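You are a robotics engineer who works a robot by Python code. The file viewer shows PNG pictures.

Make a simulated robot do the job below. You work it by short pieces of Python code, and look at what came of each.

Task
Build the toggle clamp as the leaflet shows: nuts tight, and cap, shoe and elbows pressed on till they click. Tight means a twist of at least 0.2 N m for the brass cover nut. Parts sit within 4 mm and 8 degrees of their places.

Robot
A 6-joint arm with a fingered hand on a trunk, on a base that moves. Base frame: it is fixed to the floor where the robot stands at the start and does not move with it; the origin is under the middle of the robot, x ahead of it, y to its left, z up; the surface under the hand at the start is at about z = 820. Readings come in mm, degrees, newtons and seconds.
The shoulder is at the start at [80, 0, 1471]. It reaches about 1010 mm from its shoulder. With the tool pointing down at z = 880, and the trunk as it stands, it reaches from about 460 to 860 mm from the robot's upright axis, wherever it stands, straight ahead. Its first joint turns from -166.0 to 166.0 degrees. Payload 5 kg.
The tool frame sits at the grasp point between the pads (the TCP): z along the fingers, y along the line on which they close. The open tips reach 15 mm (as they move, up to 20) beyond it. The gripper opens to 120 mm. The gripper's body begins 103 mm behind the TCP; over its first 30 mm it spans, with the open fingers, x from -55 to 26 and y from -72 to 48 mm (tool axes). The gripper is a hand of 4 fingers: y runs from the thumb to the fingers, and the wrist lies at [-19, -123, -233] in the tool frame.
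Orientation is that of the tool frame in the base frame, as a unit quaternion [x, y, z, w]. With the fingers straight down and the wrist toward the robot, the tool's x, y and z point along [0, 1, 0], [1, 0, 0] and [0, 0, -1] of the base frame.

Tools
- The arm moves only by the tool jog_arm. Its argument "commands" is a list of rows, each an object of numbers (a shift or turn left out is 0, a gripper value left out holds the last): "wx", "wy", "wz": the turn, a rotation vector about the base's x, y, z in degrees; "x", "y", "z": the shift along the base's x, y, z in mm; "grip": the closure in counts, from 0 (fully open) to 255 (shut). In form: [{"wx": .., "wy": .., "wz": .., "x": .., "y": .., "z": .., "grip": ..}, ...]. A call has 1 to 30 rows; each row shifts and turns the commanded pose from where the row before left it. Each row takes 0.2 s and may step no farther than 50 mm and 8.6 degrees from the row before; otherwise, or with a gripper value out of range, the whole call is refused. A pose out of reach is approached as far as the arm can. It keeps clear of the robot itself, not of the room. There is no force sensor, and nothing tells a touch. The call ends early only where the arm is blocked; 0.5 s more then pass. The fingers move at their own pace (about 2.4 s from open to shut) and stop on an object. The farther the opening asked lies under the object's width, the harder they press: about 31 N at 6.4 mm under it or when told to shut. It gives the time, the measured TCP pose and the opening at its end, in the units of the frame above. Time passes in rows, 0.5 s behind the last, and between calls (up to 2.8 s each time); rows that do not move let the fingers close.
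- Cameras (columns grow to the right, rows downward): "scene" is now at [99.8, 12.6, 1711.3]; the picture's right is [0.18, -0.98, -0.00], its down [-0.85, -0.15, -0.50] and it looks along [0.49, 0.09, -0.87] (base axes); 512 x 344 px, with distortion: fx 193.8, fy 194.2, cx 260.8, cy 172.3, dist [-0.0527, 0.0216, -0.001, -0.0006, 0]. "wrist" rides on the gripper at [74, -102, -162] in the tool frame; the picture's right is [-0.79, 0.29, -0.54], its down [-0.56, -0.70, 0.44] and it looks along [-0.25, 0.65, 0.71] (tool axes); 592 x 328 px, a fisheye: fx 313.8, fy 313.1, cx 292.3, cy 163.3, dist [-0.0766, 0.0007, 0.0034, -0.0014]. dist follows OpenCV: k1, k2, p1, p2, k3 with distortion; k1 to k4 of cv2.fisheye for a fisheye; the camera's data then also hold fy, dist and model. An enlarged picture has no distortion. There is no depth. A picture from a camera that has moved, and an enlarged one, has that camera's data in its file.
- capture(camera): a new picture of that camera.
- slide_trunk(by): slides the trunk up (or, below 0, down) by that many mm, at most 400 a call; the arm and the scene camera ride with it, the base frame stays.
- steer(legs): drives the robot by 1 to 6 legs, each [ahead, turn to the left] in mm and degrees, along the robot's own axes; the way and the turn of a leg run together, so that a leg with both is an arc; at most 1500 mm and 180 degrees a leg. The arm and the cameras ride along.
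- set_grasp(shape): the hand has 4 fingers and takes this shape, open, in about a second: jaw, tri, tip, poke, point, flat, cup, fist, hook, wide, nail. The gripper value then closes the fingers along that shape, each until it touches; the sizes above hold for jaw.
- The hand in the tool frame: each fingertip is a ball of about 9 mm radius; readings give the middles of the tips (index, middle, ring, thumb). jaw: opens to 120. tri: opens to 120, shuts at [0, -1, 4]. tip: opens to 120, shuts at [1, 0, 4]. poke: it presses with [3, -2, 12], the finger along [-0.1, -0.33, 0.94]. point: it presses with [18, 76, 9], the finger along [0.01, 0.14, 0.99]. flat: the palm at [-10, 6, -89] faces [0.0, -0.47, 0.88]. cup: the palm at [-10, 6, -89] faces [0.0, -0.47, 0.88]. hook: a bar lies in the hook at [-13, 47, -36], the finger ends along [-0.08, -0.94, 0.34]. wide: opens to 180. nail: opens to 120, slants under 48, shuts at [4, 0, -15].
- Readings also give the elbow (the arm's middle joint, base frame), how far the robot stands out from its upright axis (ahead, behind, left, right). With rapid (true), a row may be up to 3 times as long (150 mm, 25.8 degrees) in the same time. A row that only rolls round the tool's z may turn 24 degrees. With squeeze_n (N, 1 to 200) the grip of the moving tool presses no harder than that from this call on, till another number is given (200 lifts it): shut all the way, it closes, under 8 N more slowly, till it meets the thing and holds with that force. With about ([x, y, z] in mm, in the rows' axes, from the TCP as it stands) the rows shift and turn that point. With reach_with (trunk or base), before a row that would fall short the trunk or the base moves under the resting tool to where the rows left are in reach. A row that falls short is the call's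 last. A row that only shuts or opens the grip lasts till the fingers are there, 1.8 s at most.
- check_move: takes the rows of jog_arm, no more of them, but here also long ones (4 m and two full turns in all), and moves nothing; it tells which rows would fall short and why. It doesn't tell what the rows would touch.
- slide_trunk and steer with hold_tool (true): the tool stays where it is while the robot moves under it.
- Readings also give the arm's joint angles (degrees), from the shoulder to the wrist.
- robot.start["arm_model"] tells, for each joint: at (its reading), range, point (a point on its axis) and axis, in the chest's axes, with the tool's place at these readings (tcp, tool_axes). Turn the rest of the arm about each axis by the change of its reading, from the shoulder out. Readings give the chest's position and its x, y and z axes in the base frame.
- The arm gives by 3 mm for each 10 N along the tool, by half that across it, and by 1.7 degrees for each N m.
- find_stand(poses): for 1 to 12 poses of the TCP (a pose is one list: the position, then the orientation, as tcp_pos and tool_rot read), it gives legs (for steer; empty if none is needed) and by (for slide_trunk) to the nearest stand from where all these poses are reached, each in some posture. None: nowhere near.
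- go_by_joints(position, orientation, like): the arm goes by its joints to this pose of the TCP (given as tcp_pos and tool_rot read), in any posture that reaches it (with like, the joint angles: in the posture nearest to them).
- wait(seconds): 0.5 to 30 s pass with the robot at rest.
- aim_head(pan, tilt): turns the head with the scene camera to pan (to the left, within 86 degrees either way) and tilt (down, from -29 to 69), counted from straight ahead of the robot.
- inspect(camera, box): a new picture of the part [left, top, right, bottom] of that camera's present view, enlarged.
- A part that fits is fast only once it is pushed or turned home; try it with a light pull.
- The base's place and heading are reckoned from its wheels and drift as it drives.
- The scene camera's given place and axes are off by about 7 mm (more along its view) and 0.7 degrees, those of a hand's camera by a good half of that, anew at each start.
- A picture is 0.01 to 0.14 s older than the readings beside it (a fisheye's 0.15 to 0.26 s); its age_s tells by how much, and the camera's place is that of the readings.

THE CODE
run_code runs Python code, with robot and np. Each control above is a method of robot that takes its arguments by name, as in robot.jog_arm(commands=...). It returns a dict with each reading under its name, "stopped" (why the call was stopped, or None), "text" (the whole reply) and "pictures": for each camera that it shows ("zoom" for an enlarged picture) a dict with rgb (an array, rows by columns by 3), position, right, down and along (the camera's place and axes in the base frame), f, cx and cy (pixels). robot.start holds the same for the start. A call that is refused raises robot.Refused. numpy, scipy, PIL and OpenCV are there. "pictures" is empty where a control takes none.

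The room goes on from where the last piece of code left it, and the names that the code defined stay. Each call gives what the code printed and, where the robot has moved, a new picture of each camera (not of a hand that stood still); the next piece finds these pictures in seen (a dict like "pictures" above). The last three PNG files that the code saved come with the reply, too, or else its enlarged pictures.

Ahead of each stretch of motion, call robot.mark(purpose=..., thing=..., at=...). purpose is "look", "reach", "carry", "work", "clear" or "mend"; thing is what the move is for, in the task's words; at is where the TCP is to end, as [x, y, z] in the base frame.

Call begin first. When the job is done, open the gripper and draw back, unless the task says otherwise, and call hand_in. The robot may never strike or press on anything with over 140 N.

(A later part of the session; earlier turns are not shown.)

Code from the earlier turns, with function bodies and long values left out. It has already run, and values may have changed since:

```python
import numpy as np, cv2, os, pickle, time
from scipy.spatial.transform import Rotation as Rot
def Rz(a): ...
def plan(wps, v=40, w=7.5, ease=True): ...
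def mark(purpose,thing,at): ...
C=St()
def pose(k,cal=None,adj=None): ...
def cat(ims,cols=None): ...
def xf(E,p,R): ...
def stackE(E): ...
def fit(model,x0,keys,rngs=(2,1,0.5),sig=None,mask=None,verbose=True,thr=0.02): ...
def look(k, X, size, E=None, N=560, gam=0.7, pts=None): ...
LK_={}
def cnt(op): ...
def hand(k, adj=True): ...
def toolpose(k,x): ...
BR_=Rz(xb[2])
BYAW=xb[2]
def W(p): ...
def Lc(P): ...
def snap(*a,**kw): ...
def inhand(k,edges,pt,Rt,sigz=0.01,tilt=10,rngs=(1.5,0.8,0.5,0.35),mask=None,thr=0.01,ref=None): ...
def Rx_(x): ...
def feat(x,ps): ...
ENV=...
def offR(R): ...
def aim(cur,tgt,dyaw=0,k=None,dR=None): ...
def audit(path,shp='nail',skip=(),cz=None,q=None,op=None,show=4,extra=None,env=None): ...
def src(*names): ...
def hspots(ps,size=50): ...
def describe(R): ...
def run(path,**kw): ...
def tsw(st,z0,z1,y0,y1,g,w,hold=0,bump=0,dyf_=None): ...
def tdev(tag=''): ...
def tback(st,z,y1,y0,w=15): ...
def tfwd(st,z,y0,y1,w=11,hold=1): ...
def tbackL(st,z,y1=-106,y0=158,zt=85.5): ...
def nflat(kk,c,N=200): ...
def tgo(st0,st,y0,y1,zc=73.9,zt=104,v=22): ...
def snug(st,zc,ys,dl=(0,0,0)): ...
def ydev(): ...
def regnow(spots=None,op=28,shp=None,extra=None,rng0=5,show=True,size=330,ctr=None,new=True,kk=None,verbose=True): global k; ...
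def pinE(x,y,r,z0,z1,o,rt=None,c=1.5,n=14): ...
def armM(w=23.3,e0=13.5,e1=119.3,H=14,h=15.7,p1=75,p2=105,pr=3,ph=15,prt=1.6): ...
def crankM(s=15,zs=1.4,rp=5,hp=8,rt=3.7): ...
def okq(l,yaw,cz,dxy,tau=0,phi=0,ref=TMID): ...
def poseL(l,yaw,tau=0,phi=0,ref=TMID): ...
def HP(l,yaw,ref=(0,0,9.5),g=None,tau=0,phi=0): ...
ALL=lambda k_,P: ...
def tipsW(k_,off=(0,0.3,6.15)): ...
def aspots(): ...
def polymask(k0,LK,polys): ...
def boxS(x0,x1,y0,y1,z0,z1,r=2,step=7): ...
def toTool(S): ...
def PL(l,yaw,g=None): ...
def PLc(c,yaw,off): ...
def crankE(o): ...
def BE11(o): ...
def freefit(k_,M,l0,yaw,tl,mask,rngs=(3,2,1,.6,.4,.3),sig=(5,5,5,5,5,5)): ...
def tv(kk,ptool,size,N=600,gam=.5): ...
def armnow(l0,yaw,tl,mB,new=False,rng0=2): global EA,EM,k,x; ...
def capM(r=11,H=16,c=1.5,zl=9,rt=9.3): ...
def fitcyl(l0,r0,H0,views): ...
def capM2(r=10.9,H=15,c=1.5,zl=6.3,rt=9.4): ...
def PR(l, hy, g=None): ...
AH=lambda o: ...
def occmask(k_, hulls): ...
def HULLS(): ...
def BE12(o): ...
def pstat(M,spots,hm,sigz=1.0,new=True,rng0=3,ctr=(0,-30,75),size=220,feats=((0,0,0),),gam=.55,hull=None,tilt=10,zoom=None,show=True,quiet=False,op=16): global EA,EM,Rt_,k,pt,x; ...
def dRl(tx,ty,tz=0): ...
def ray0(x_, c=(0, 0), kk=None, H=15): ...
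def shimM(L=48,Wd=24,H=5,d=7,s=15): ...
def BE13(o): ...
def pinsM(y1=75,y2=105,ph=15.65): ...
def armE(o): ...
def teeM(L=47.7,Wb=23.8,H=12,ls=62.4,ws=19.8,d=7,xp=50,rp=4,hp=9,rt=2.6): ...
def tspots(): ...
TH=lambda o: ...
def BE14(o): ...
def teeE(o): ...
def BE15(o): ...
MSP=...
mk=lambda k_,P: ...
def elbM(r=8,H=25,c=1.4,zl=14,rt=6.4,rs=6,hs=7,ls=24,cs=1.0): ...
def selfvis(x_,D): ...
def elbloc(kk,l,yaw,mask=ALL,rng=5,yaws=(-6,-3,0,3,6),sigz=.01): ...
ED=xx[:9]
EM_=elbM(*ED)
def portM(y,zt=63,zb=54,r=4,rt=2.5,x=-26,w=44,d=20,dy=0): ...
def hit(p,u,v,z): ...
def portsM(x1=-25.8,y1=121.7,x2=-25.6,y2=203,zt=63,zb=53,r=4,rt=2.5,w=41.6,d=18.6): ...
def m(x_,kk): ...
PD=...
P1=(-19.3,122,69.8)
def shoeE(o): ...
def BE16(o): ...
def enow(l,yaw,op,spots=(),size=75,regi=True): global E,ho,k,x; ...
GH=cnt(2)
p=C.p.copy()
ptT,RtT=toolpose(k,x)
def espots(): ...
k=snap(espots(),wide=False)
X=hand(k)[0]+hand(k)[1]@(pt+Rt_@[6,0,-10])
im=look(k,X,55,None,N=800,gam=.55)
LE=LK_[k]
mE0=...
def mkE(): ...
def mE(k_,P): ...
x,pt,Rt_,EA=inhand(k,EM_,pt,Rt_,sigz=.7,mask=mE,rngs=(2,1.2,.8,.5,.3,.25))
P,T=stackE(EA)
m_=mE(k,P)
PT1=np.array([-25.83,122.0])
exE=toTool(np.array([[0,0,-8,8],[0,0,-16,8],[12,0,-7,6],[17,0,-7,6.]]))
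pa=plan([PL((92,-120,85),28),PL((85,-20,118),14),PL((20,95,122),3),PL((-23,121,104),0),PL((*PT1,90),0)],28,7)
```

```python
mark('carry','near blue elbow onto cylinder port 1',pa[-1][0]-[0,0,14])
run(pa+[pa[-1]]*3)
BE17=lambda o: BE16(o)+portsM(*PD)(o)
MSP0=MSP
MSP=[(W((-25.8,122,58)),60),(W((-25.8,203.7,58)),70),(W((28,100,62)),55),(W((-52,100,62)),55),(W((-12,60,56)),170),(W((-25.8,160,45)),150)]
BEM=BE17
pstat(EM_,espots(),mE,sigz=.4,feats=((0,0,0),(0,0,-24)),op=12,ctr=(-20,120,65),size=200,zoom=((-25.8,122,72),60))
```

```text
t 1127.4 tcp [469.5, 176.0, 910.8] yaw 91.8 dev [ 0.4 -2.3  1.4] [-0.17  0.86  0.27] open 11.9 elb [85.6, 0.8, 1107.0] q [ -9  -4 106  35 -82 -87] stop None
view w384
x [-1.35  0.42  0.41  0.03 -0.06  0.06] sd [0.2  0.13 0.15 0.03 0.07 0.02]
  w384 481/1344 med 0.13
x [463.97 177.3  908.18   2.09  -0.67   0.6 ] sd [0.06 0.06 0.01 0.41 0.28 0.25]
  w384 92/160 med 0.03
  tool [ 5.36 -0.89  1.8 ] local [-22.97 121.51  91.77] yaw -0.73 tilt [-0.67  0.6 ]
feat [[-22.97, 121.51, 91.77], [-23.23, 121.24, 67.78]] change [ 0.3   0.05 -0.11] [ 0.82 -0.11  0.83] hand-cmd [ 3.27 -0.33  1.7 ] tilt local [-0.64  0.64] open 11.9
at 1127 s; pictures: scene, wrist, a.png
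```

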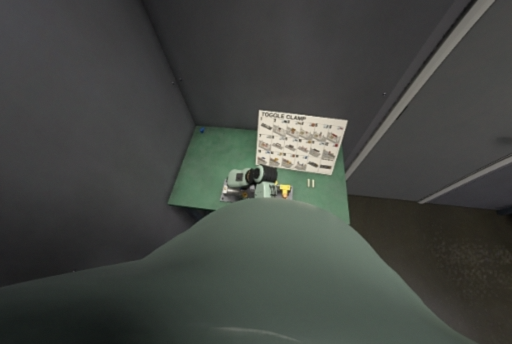

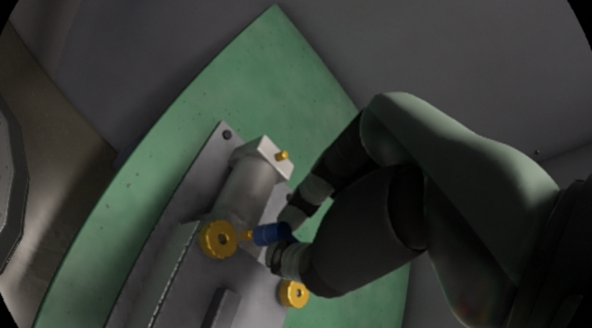

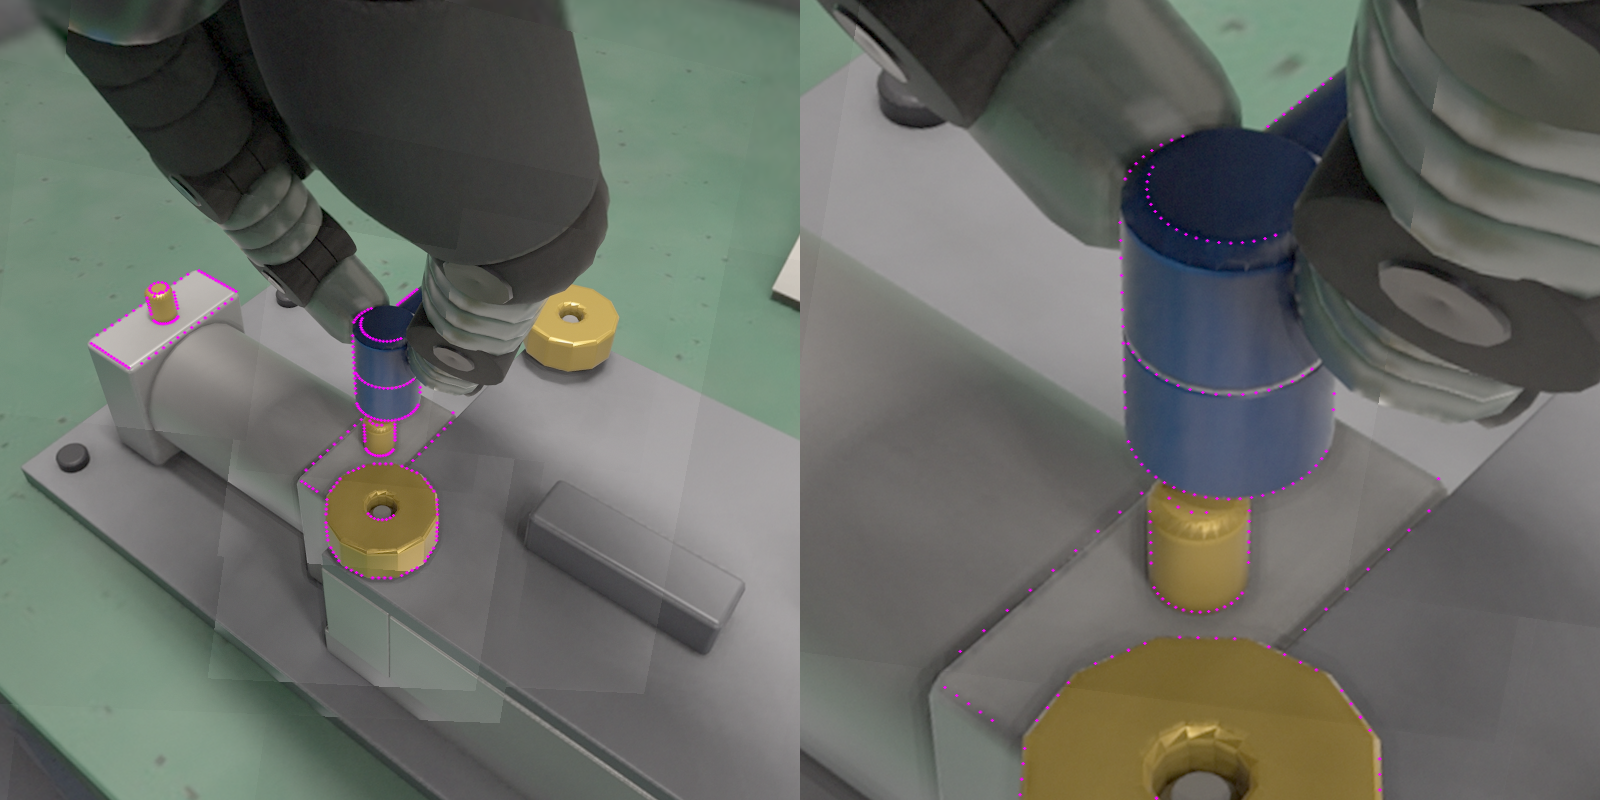

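```python
cur=feat(x,[[0,0,-24]])[0]
p,R=aim(cur,(PT1[0],PT1[1],64.2),dR=dRl(0.4,-0.4,0.5))
print(p-C.p)
run(plan([(p,R,None)],v=2.5)+[(p,R,C.g)]*3)
pstat(EM_,espots(),mE,sigz=.4,feats=((0,0,0),(0,0,-24)),op=12,ctr=(-20,120,65),size=200,zoom=((-25.8,122,68),50))
print(ray0(x,PT1,H=24))
```

```text
[-2.78  0.53 -3.53]
t 1128.7 tcp [467.0, 177.6, 906.4] yaw 92.3 dev [ 0.7 -1.2  0.5] [-0.54  0.65  0.24] open 11.9 elb [84.2, -1.0, 1105.2] q [ -9  -4 106  35 -81 -88] stop None
view w385
x [-0.62  0.51  0.19  0.04 -0.03  0.09] sd [0.19 0.13 0.15 0.03 0.07 0.03]
  w385 480/1344 med 0.13
x [461.6  178.59 903.57   2.39  -1.01  -0.07] sd [0.06 0.07 0.01 0.42 0.29 0.26]
  w385 91/160 med 0.04
  tool [ 5.37 -0.81  1.8 ] local [-25.27 122.91  87.16] yaw -0.43 tilt [-1.01 -0.07]
feat [[-25.27, 122.91, 87.16], [-25.26, 122.48, 63.16]] change [ 0.01  0.08 -0.  ] [ 0.47 -0.16  0.08] hand-cmd [3.72 0.48 0.64] tilt local [-1.01 -0.02] open 11.9
[-25.84 122.01  63.94]
at 1129 s; pictures: scene, wrist, a.png
```

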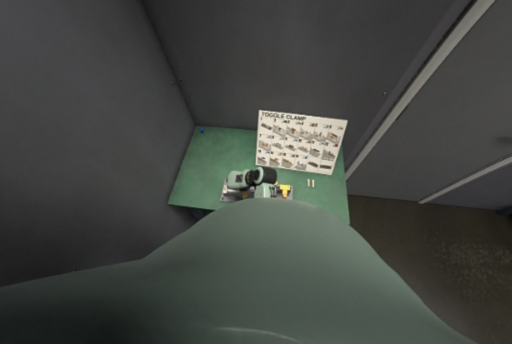

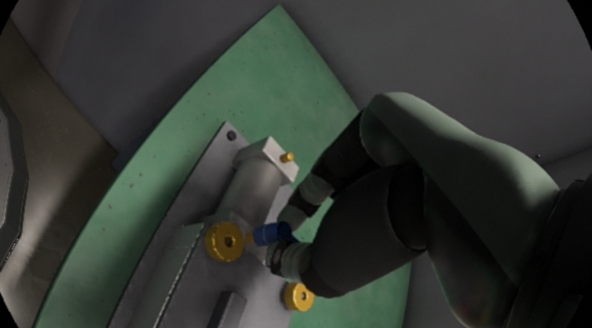

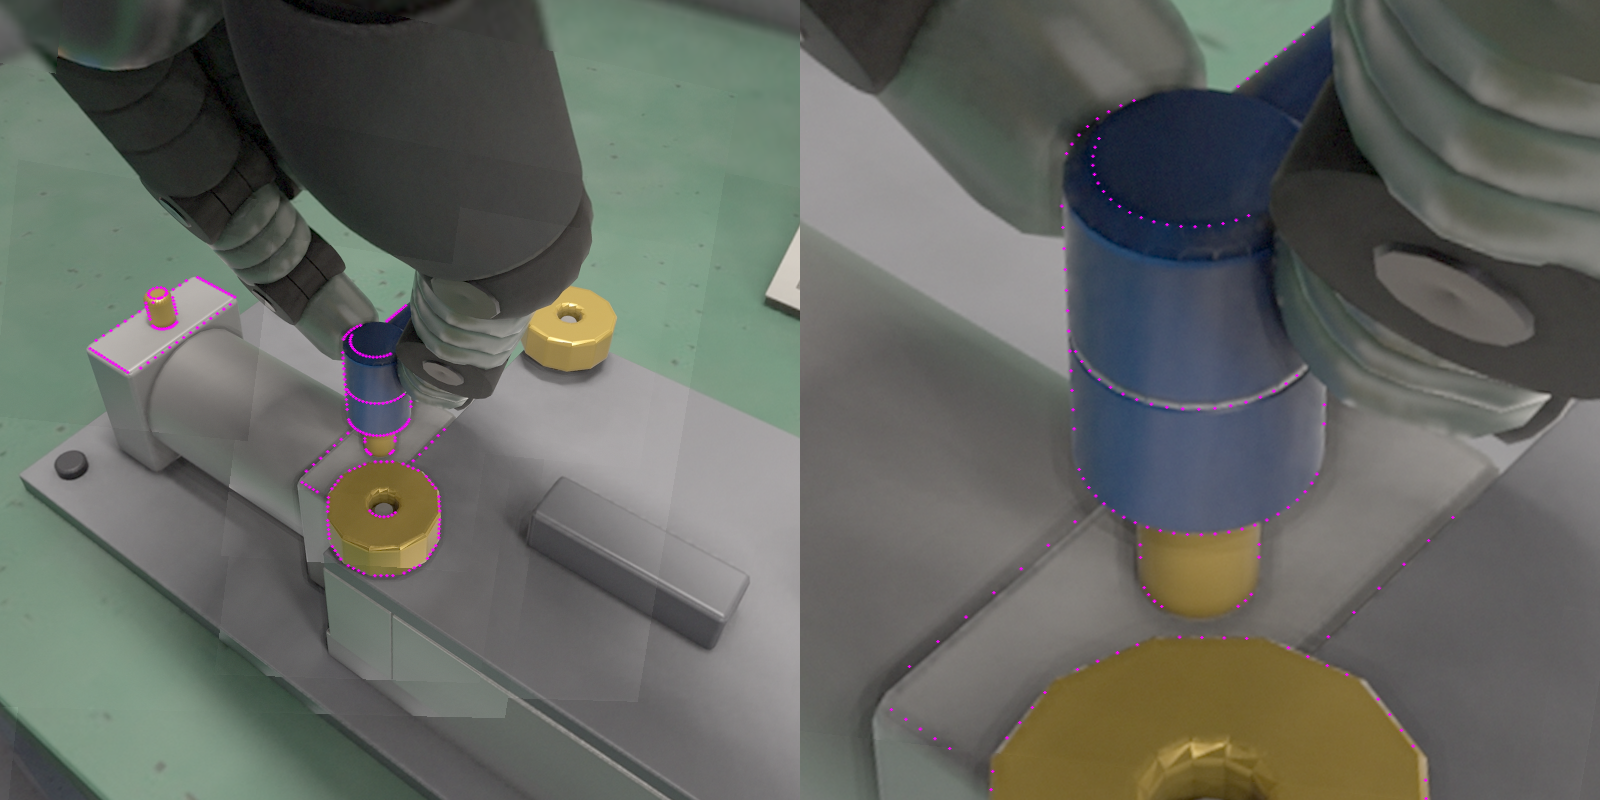

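```python
cur=feat(x,[[0,0,-24]])[0]
p1,R1=aim(cur,(PT1[0]+0.1,PT1[1]+0.05,62.6),dR=dRl(0.5,0,0.2))
p2=p1-[0,0,5.6]
run([(p1,R1,C.g)]+[(p1+(p2-p1)*s,R1,C.g) for s in (0.2,.45,.7,.9,1,1,1,1)])
pstat(EM_,espots(),mE,sigz=.4,feats=((0,0,0),(0,0,-24)),op=12,ctr=(-20,120,65),size=200,zoom=((-25.8,122,65),50))
print(ray0(x,PT1,H=24))
```

```text
t 1130.7 tcp [467.3, 177.4, 900.4] yaw 92.3 dev [ 1.4 -0.8  0.7] [-0.46  0.86  0.02] open 10.4 elb [84.6, 1.7, 1106.0] q [ -9  -4 105  36 -80 -89] stop None
view w386
x [-1.23  0.58 -0.32 -0.05 -0.05  0.12] sd [0.18 0.13 0.15 0.03 0.06 0.03]
  w386 447/1344 med 0.13
x [461.68 177.77 897.25   7.    -0.56   1.41] sd [0.06 0.07 0.01 0.36 0.29 0.26]
  w386 93/160 med 0.04
  tool [ 5.17 -1.43  1.88] local [-25.23 122.09  80.84] yaw 4.19 tilt [-0.56  1.41]
feat [[-25.23, 122.09, 80.84], [-25.83, 121.89, 56.85]] change [-0.2  -0.62  0.09] [-1.43  1.42 -4.36] hand-cmd [3.96 0.9  0.54] tilt local [-0.49  1.44] open 10.4
[-25.77 121.93  56.77]
at 1131 s; pictures: scene, wrist, a.png
```

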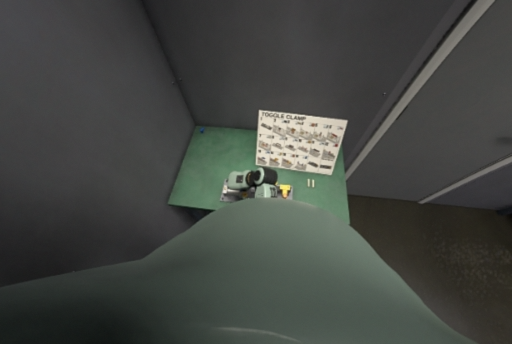

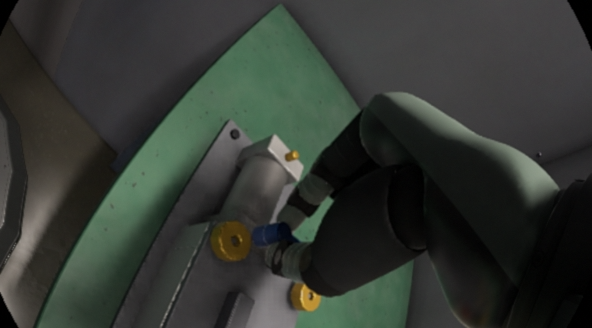

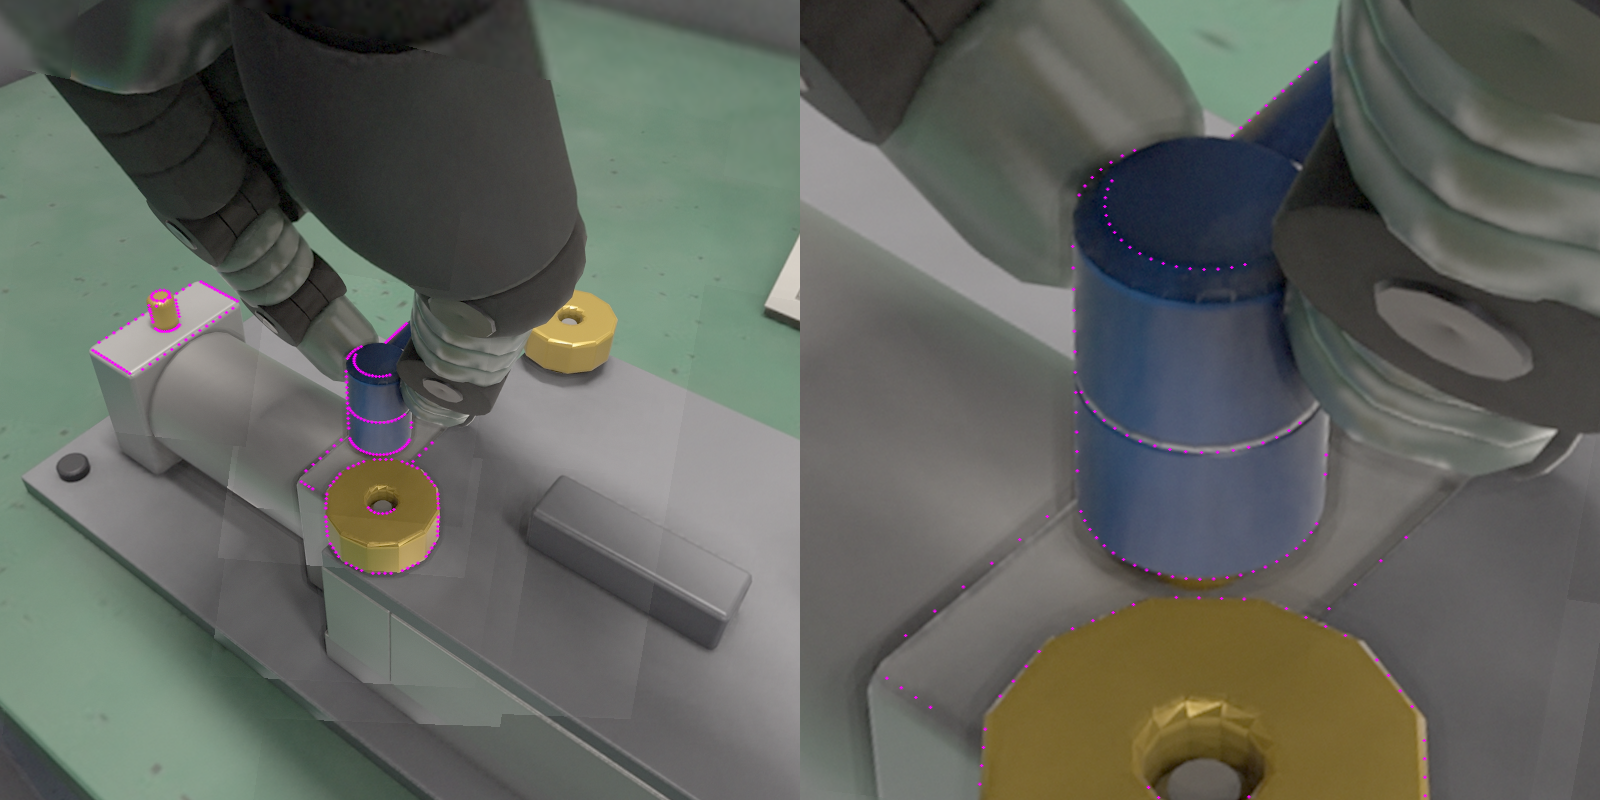

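```python
p1=C.p+BR_@np.array([-0.7,-0.4,-0.8]); p2=p1-[0,0,3.2]
run([(p1,C.R,C.g)]+[(p1+(p2-p1)*s,C.R,C.g) for s in (0.35,.7,1,1,1,1)])
pstat(EM_,espots(),mE,sigz=.4,feats=((0,0,0),(0,0,-24)),op=11,ctr=(-20,120,65),size=200,zoom=((-25.8,122,65),50))
print(ray0(x,PT1,H=24)); print([Lc(t_).round(1) for t_ in tipsW(k)], C.r['fingertips'])
```

```text
t 1132.2 tcp [465.3, 178.5, 894.9] yaw 92.4 dev [ 0.1  0.7 -0.8] [-0.48  0.75  0.13] open 11.5 elb [82.5, -1.0, 1103.6] q [ -9  -5 104  36 -80 -90] stop None
view w387
x [-0.27 -0.48  0.62 -0.02 -0.05  0.03] sd [0.19 0.12 0.17 0.03 0.07 0.03]
  w387 415/1344 med 0.13
x [460.75 178.02 893.06   5.37  -0.74   0.06] sd [0.06 0.06 0.01 0.42 0.32 0.28]
  w387 78/160 med 0.03
  tool [ 5.11 -0.93  2.03] local [-26.14 122.38  76.65] yaw 2.55 tilt [-0.74  0.06]
feat [[-26.14, 122.38, 76.65], [-26.18, 122.07, 52.66]] change [-0.05  0.5   0.15] [ 0.72 -1.31  1.41] hand-cmd [3.65 1.04 0.48] tilt local [-0.74  0.09] open 11.5
[-26.01 122.21  52.42]
[array([-19.8, 136.6,  69.1]), array([-29.9, 119.7, 143.1]), array([-11.7, 117.9, 158.8]), array([-19.5, 108.3,  71.6])] [[1.5, 13.0, 5.1], [-11.3, -3.3, -68.6], [-33.4, -4.8, -78.2], [0.1, -15.3, 2.6]]
at 1132 s; pictures: scene, wrist, a.png
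```

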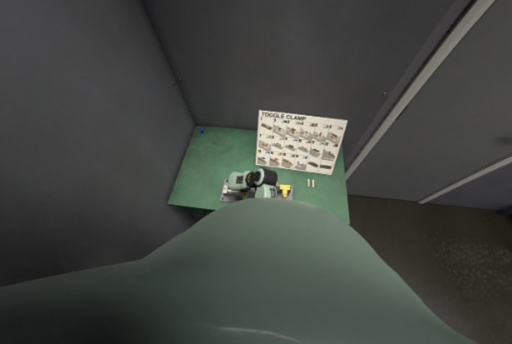

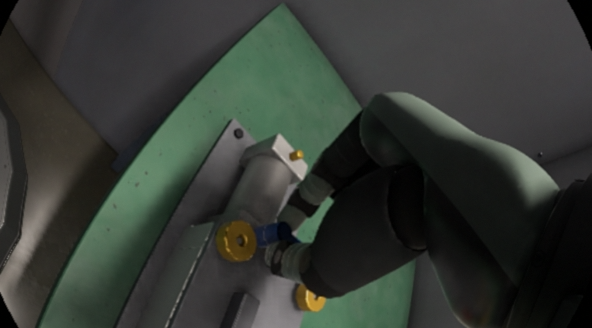

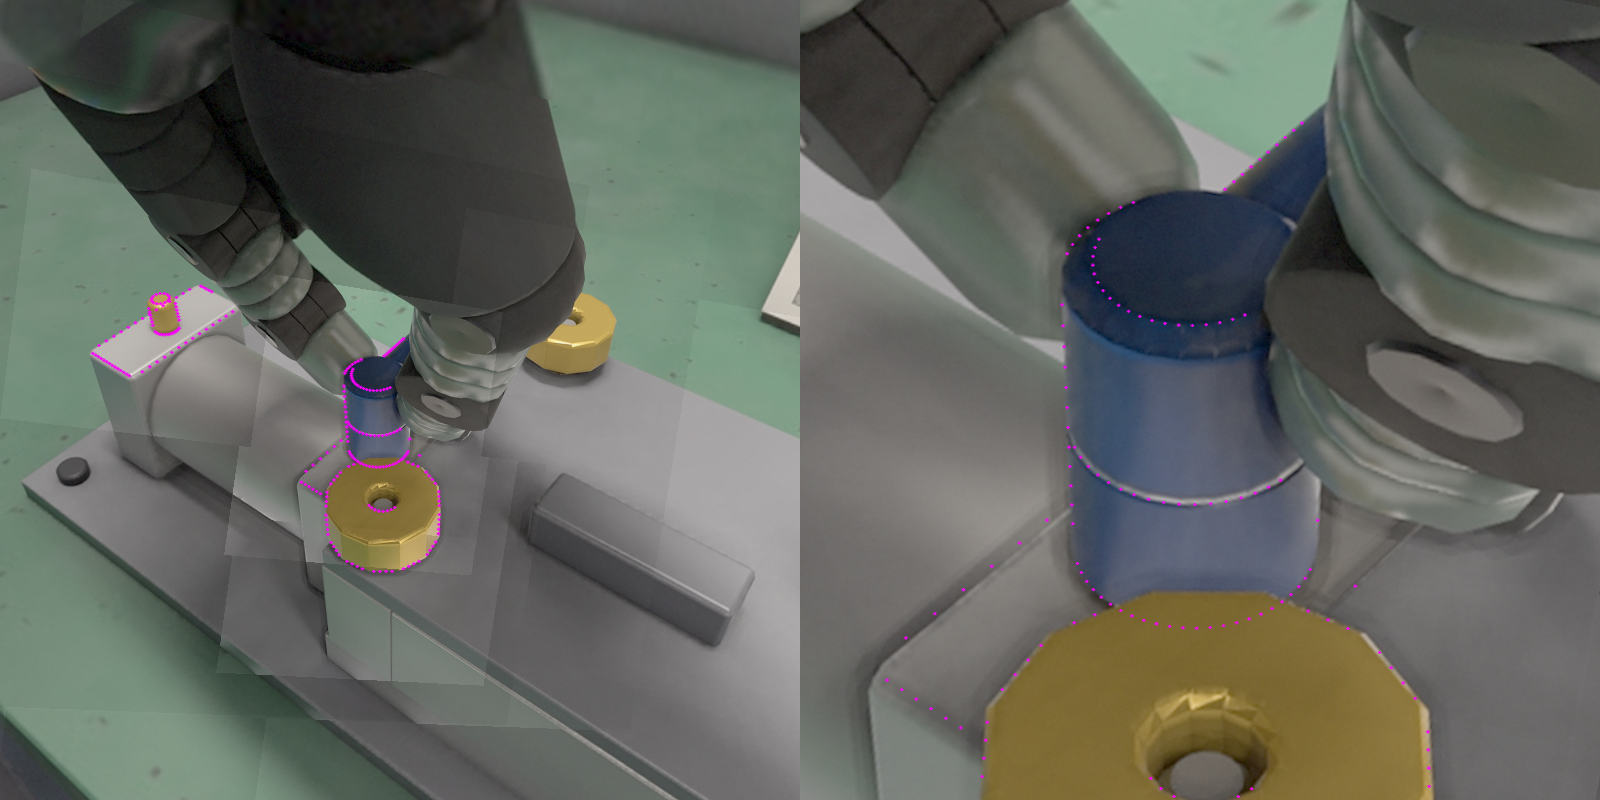

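```python
P0=C.p.copy(); R0=C.R.copy(); ptA,RtA=pt.copy(),Rt_.copy()
mark('work','press near blue elbow home on port 1',P0-[0,0,1])
run([(P0,R0,255)]*2+[(P0-[0,0,d],R0,255) for d in (1,2.2,3.4,4.6,5.2,5.2,5.2,5.2)],squeeze_n=24)
pstat(EM_,espots(),mE,sigz=.4,feats=((0,0,0),(0,0,-24)),op=11,ctr=(-20,120,65),size=200,zoom=((-25.8,122,65),50))
print(ray0(x,PT1,H=24)); print([Lc(t_).round(1) for t_ in tipsW(k)], C.r['fingertips'])
```

```text
t 1134.4 tcp [467.9, 177.7, 894.6] yaw 92.2 dev [ 2.7 -0.1  4.1] [-0.21  0.3  -0.06] open 10.3 elb [82.5, -1.0, 1103.6] q [ -9  -5 104  36 -79 -90] stop None
view w388
x [-1.3  -0.1   0.47 -0.01 -0.02  0.18] sd [0.18 0.12 0.16 0.03 0.07 0.03]
  w388 419/1344 med 0.13
x [460.96 178.3  891.65   7.99  -0.37  -1.18] sd [0.06 0.06 0.01 0.39 0.3  0.33]
  w388 84/160 med 0.04
  tool [ 5.95 -0.48  1.68] local [-25.93 122.65  75.24] yaw 5.17 tilt [-0.37 -1.18]
feat [[-25.93, 122.65, 75.24], [-25.44, 122.47, 51.24]] change [ 0.83  0.45 -0.35] [-0.8  -0.85 -2.52] hand-cmd [4.76 0.89 4.21] tilt local [-0.43 -1.16] open 10.3
[-25.9  122.09  51.85]
[array([-20.5, 135.8,  67.6]), array([-29.2, 119.2, 141.5]), array([-11.1, 117.3, 157.4]), array([-18. , 109.1,  69.1])] [[3.3, 12.3, 4.6], [-11.3, -3.3, -68.6], [-33.4, -4.8, -78.2], [0.1, -14.4, 3.6]]
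at 1134 s; pictures: scene, wrist, a.png
```

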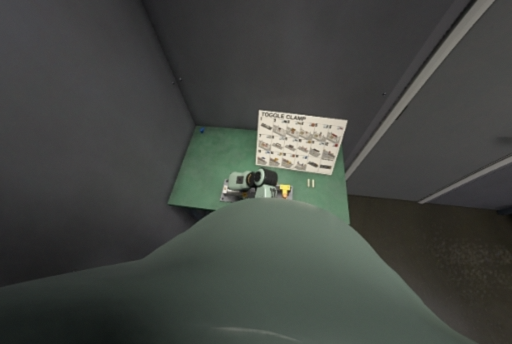

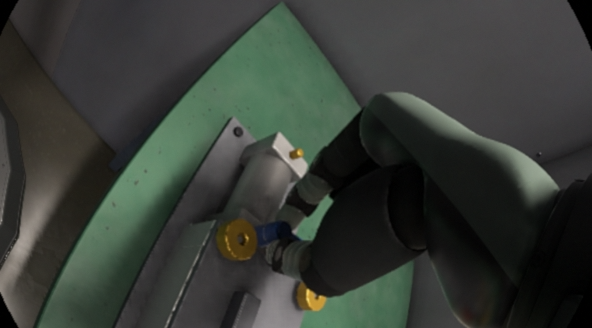

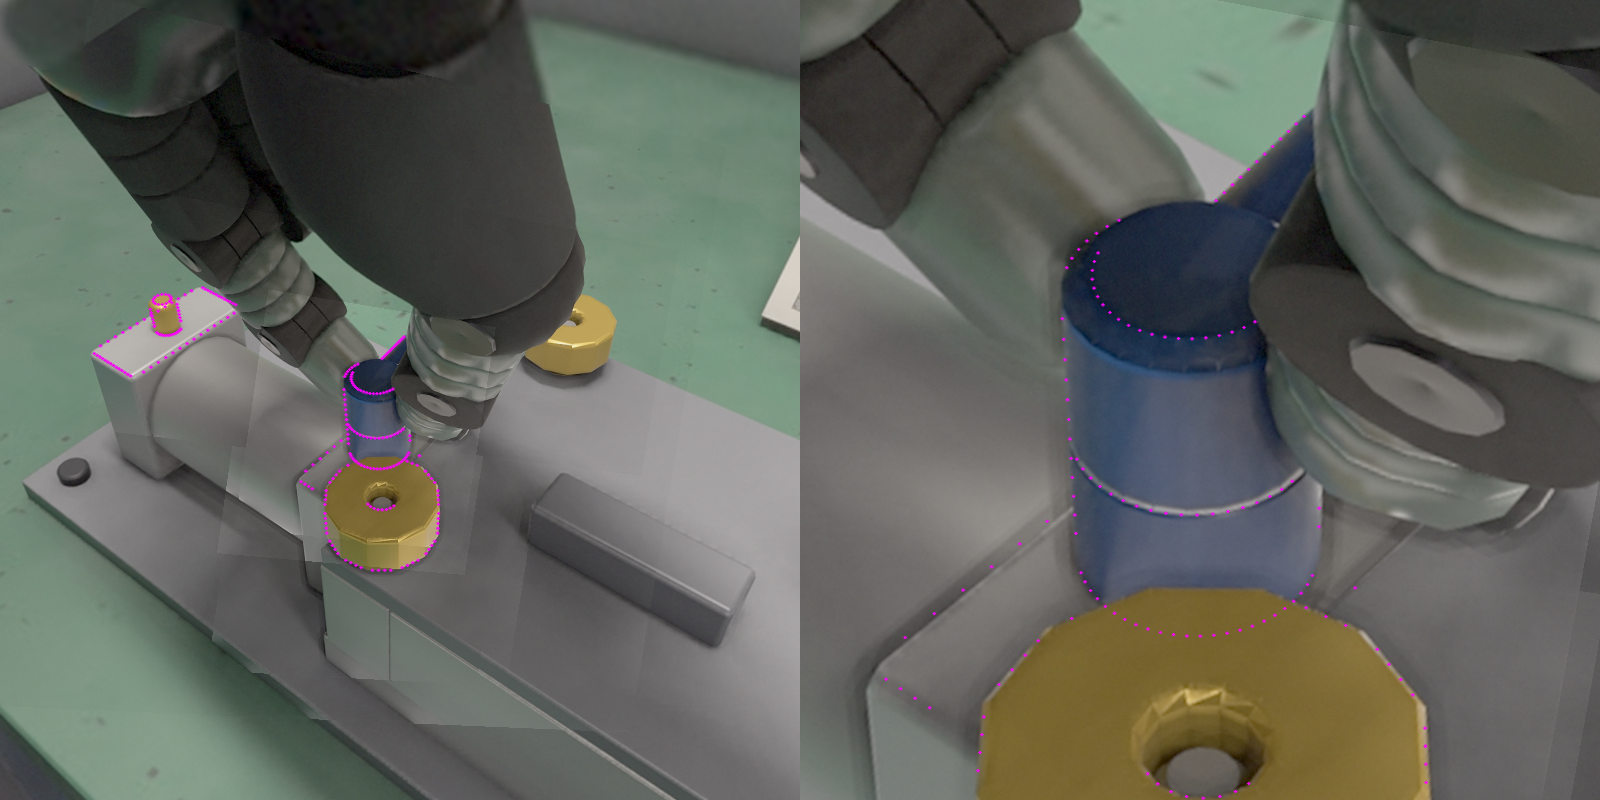

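```python
def onport(k_,c,z0,yaw0,mask,M=None,sg=(.15,.15,1,10,.3,.3)):
    M=M or EM_
    def m(x_,kk):
        Q=Rx_(x_); o=Q.T@(pose(kk)[0]-x_[:3]); return xf(M(o),x_[:3],Q)
    x_=fit(m,[*W((*c,z0)),yaw0+BYAW,0,0],[k_],rngs=(.8,.5,.3,.25),sig=sg,mask=mask,thr=.01)
    print('local',Lc(x_[:3]).round(2),'yaw %.2f'%(x_[3]-BYAW),x_[4:]); return x_,m(x_,k_)
for kk in ['w386','w387','w388']:
    z0={'w386':80.8,'w387':76.4,'w388':75.85}[kk]
    x_,E_=onport(kk,PT1,z0,3,mE)
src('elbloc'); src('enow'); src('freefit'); print(ED); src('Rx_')
```

```text
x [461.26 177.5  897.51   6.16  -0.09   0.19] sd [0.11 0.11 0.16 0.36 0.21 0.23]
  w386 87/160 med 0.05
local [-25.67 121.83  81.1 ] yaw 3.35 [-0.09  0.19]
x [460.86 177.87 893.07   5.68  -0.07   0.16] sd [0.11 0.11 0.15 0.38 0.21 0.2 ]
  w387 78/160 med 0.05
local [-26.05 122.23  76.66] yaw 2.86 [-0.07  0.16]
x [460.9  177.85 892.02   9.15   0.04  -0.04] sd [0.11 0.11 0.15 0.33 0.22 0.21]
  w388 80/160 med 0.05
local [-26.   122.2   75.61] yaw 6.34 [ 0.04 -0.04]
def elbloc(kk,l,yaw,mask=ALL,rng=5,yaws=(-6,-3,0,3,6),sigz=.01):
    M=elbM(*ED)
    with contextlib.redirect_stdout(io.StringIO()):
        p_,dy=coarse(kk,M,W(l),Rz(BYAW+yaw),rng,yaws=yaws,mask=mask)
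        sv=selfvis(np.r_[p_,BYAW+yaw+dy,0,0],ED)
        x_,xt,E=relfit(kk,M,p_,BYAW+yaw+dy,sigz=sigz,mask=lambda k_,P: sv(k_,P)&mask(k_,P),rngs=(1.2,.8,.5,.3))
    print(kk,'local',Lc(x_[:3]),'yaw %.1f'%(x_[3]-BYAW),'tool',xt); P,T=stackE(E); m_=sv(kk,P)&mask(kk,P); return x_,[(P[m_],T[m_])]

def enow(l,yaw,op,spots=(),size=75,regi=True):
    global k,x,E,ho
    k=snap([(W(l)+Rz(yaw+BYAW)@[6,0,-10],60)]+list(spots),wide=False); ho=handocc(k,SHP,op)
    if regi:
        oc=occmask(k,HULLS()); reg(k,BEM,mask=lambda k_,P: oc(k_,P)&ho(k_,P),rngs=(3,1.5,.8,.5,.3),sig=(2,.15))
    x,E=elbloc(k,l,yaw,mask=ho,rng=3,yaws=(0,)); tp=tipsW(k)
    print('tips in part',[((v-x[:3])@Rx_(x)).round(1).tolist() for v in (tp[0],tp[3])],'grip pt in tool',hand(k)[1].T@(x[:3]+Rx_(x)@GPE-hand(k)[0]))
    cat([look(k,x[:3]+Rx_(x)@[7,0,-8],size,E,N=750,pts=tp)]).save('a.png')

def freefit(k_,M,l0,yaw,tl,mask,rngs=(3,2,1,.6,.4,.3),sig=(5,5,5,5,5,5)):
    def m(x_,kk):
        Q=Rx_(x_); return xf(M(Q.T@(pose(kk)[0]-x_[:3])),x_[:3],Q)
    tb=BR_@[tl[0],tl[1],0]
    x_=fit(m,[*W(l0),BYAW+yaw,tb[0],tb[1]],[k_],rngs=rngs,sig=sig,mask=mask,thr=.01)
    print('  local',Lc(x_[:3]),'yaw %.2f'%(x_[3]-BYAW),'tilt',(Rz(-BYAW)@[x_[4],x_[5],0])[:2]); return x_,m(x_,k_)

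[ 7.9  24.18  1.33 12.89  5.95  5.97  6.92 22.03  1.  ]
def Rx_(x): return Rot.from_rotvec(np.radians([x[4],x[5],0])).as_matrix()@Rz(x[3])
at 1134 s; pictures: none, as the robot has not moved
```

```python
def turnabout(p,R,ctr,ang):
    Q=Rz(ang); t=p+offR(R); c=W((*ctr,70)); t2=c+Q@(t-c); R2=Q@R; return t2-offR(R2),R2
mark('work','turn near blue elbow spout to the far side',P0)
Pe=P0+BR_@[1.0,0,-0.6]
rows=[(Pe-[0,0,2],R0,255),(Pe,R0,255)]+[(*turnabout(Pe,R0,PT1,a),255) for a in (-1.5,-3,-4.5,-6,-6,-6,-6)]
run(rows)
pstat(EM_,espots(),mE,sigz=.4,feats=((0,0,0),(0,0,-24)),op=11,ctr=(-20,120,65),size=200,zoom=((-25.8,122,65),50))
print(ray0(x,PT1,H=24)); print([Lc(t_).round(1) for t_ in tipsW(k)], C.r['fingertips'])
x_,E_=onport(k,PT1,75.9,x[3]-BYAW,mE)
```

```text
t 1136.3 tcp [467.8, 177.4, 896.2] yaw 86.4 dev [ 1.6 -0.1  1.1] [-0.07  0.7   0.16] open 9.3 elb [70.3, -4.3, 1106.2] q [-10  -6 105  34 -76 -84] stop None
view w389
x [-0.64  0.21 -0.12 -0.01  0.03  0.13] sd [0.17 0.14 0.16 0.03 0.07 0.03]
  w389 443/1344 med 0.15
x [460.2  178.04 892.43   1.47  -0.65  -0.77] sd [0.06 0.06 0.01 0.4  0.35 0.33]
  w389 84/160 med 0.03
  tool [ 6.73 -1.29  1.53] local [-26.7  122.43  76.02] yaw -1.34 tilt [-0.65 -0.77]
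feat [[-26.7, 122.43, 76.02], [-26.39, 122.14, 52.02]] change [ 0.79 -0.8  -0.15] [ 0.45 -0.01  0.68] hand-cmd [3.88 0.97 0.46] tilt local [-0.69 -0.74] open 9.3
[-26.07 122.35  51.63]
[array([-18.9, 135.4,  68.6]), array([-29. , 119.9, 142.4]), array([-11.1, 116.2, 158.2]), array([-20.9, 109.4,  70.7])] [[3.0, 12.0, 4.6], [-11.3, -3.3, -68.6], [-33.4, -4.8, -78.2], [1.4, -14.0, 2.4]]
x [460.74 178.04 892.02   2.79   0.04   0.12] sd [0.12 0.1  0.15 0.35 0.23 0.21]
  w389 83/160 med 0.07
local [-26.16 122.4   75.61] yaw -0.02 [0.04 0.12]
at 1136 s; pictures: scene, wrist, a.png
```

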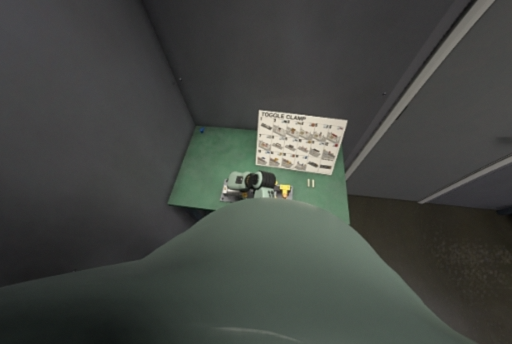

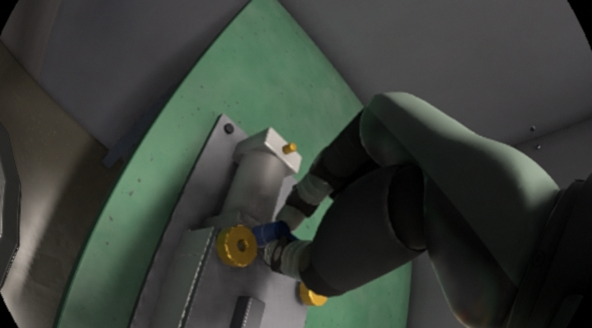

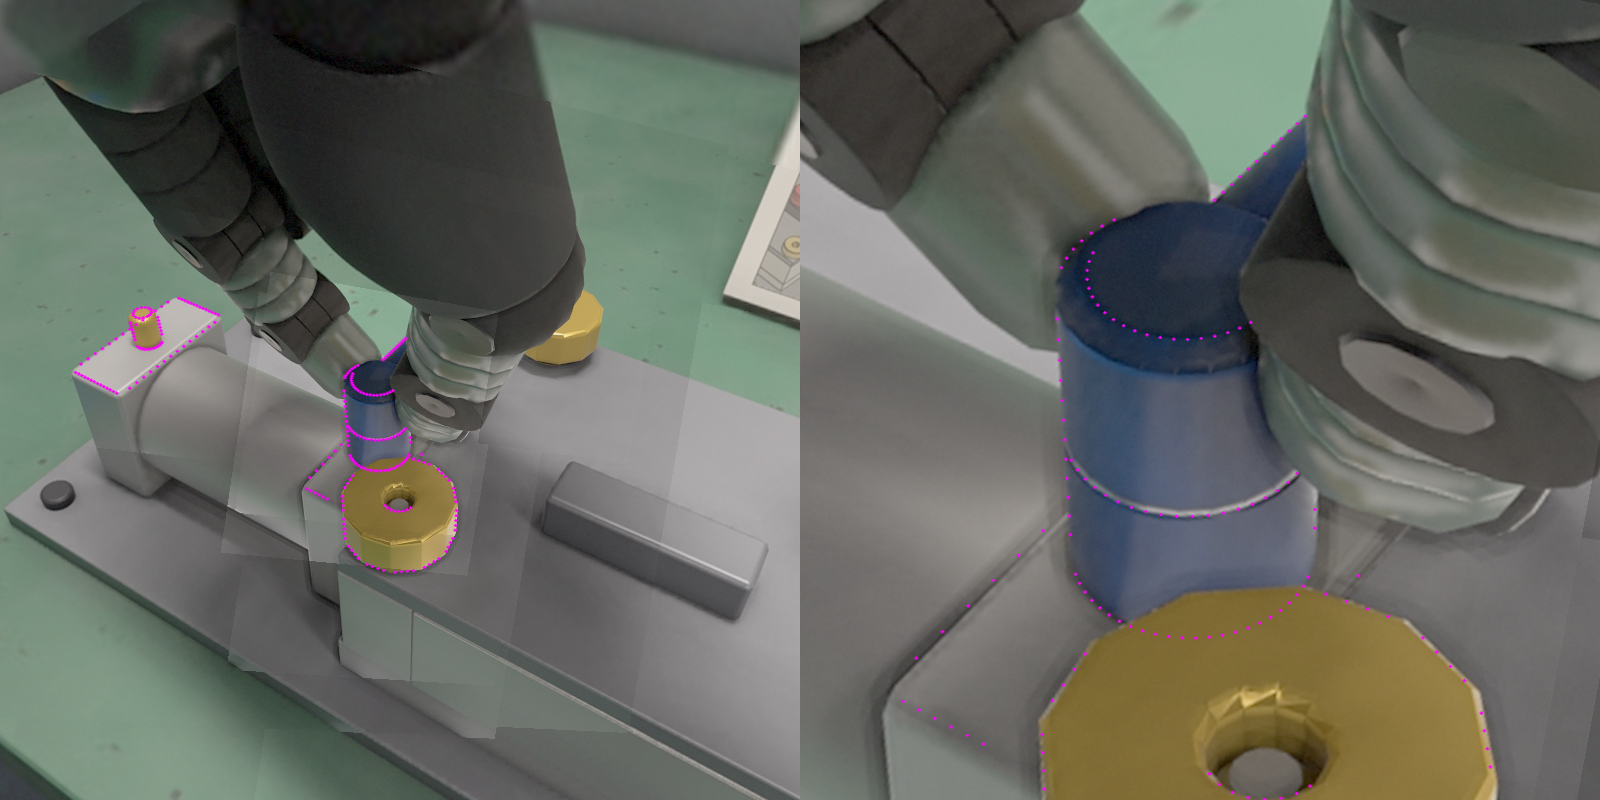

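```python
P1=C.p.copy(); R1=C.R.copy()
mark('work','press near blue elbow home on port 1',P1-[0,0,1])
run([(P1+BR_@[-.08*d,0,-d],R1,255) for d in (1.3,2.8,4.3,5.6,6.6,6.6,6.6,6.6)])
pstat(EM_,espots(),mE,sigz=.4,feats=((0,0,0),(0,0,-24)),op=11,ctr=(-20,120,65),size=200,zoom=((-25.8,122,65),50))
print(ray0(x,PT1,H=24)); print([Lc(t_).round(1) for t_ in tipsW(k)], C.r['fingertips'])
x_,E_=onport(k,PT1,75.7,x[3]-BYAW,mE)
```

```text
t 1138.0 tcp [468.1, 178.1, 894.1] yaw 86.4 dev [2.4 0.6 5.6] [-0.08  0.34  0.15] open 9.6 elb [70.3, -4.3, 1106.2] q [-10  -6 105  34 -75 -85] stop None
view w390
x [-1.11 -0.54  0.08  0.03 -0.01  0.19] sd [0.17 0.13 0.16 0.03 0.07 0.03]
  w390 432/1344 med 0.13
x [461.35 178.28 891.22   1.8   -0.19  -0.67] sd [0.05 0.06 0.01 0.38 0.33 0.3 ]
  w390 80/160 med 0.03
  tool [ 5.61 -0.76  1.82] local [-25.53 122.61  74.81] yaw -1.01 tilt [-0.19 -0.67]
feat [[-25.53, 122.61, 74.81], [-25.26, 122.52, 50.81]] change [-1.12  0.52  0.29] [-0.38  0.46 -0.2 ] hand-cmd [4.32 0.75 5.81] tilt local [-0.22 -0.66] open 9.6
[-25.89 122.09  51.58]
[array([-18.5, 134.6,  67.4]), array([-29.4, 119.6, 141.1]), array([-11.6, 115.8, 157. ]), array([-20. , 109.8,  69.1])] [[2.5, 11.5, 4.7], [-11.3, -3.3, -68.6], [-33.4, -4.8, -78.2], [0.7, -13.3, 3.0]]
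x [460.95 177.83 891.82   2.05   0.02  -0.31] sd [0.12 0.1  0.15 0.34 0.23 0.21]
  w390 80/160 med 0.04
local [-25.96 122.18  75.4 ] yaw -0.76 [ 0.02 -0.31]
at 1138 s; pictures: scene, wrist, a.png
```

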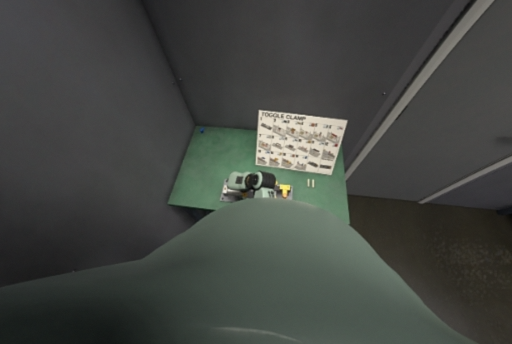

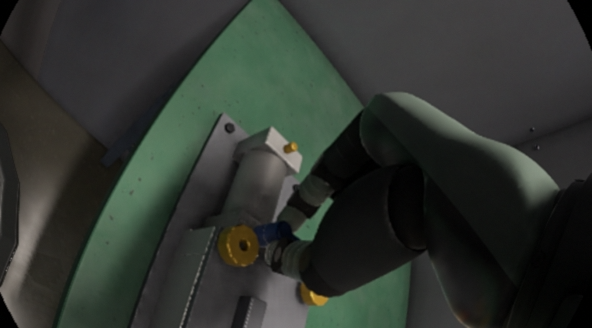

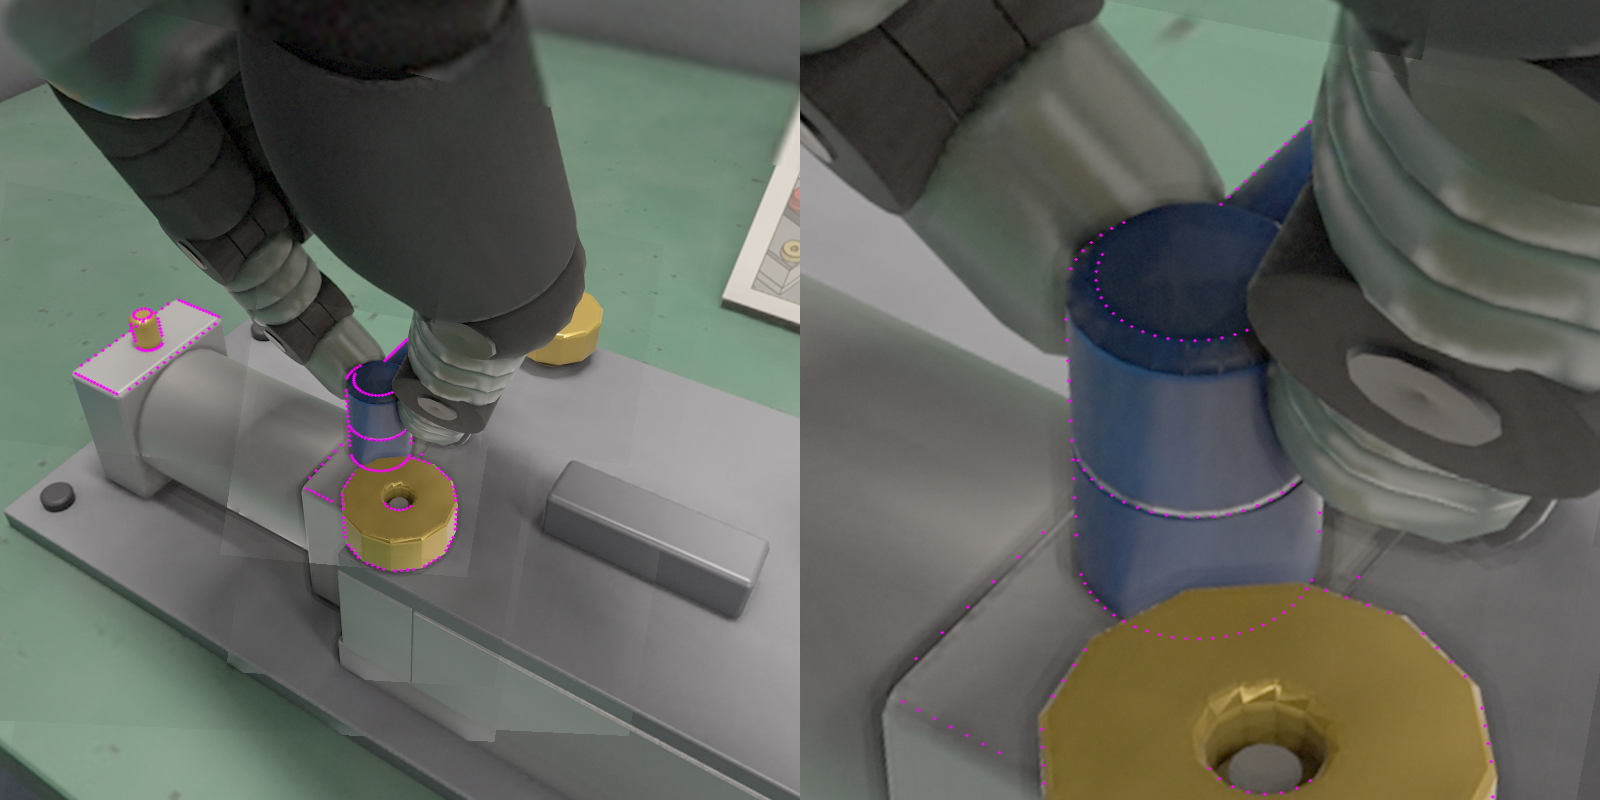

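```python
mark('work','press near blue elbow home, then check with a light pull',P1+[0,0,1])
run([(P1+BR_@[-.08*d,0,-d],R1,255) for d in (7.6,8.4,8.4,8.4)])
run([(P1+BR_@[-.08*d if d>0 else -.25*d,0,-d],R1,255) for d in (6,3,0,-2,-3.6,-4.6,-4.6,-4.6,-4.6)])
pstat(EM_,espots(),mE,sigz=.4,feats=((0,0,0),(0,0,-24)),op=11,ctr=(-20,120,65),size=200,zoom=((-25.8,122,65),50))
print(ray0(x,PT1,H=24)); print([Lc(t_).round(1) for t_ in tipsW(k)], C.r['fingertips'])
x_,E_=onport(k,PT1,ray0(x,PT1,H=24)[2]+24,x[3]-BYAW,mE)
```

```text
t 1138.9 tcp [468.1, 178.1, 893.9] yaw 86.4 dev [2.6 0.6 7.2] [0.03 0.22 0.17] open 9.6 elb [69.8, -3.0, 1104.3] q [-10  -6 105  34 -75 -85] stop None
t 1140.9 tcp [467.7, 177.1, 899.8] yaw 86.7 dev [ 0.4 -0.5  0.1] [-0.1   0.7   0.38] open 9.5 elb [72.1, -1.1, 1104.8] q [-10  -6 106  34 -76 -84] stop None
view w391
x [-0.95  0.45  0.14 -0.05  0.03  0.09] sd [0.17 0.13 0.16 0.03 0.07 0.03]
  w391 451/1344 med 0.13
x [461.44 176.71 895.97   5.55   2.15   1.05] sd [0.07 0.08 0.01 0.63 0.34 0.3 ]
  w391 68/160 med 0.08
  tool [ 6.08 -2.    1.64] local [-25.52 121.04  79.56] yaw 2.73 tilt [2.15 1.05]
feat [[-25.52, 121.04, 79.56], [-25.92, 121.96, 55.58]] change [ 0.47 -1.24 -0.18] [-3.54  1.55 -2.78] hand-cmd [ 3.4   0.31 -0.68] tilt local [2.2  0.94] open 9.5
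[-25.84 122.02  55.48]
[array([-17.9, 134.2,  72. ]), array([-28.4, 119.4, 145.9]), array([-10.5, 115.8, 161.7]), array([-21.7, 109.1,  73. ])] [[2.5, 11.5, 4.7], [-11.3, -3.3, -68.6], [-33.4, -4.8, -78.2], [3.1, -13.8, 3.1]]
x [460.84 177.96 895.34   5.37   0.35   0.1 ] sd [0.12 0.1  0.15 0.6  0.21 0.2 ]
  w391 83/160 med 0.11
local [-26.06 122.32  78.92] yaw 2.56 [0.35 0.1 ]
at 1141 s; pictures: scene, wrist, a.png
```

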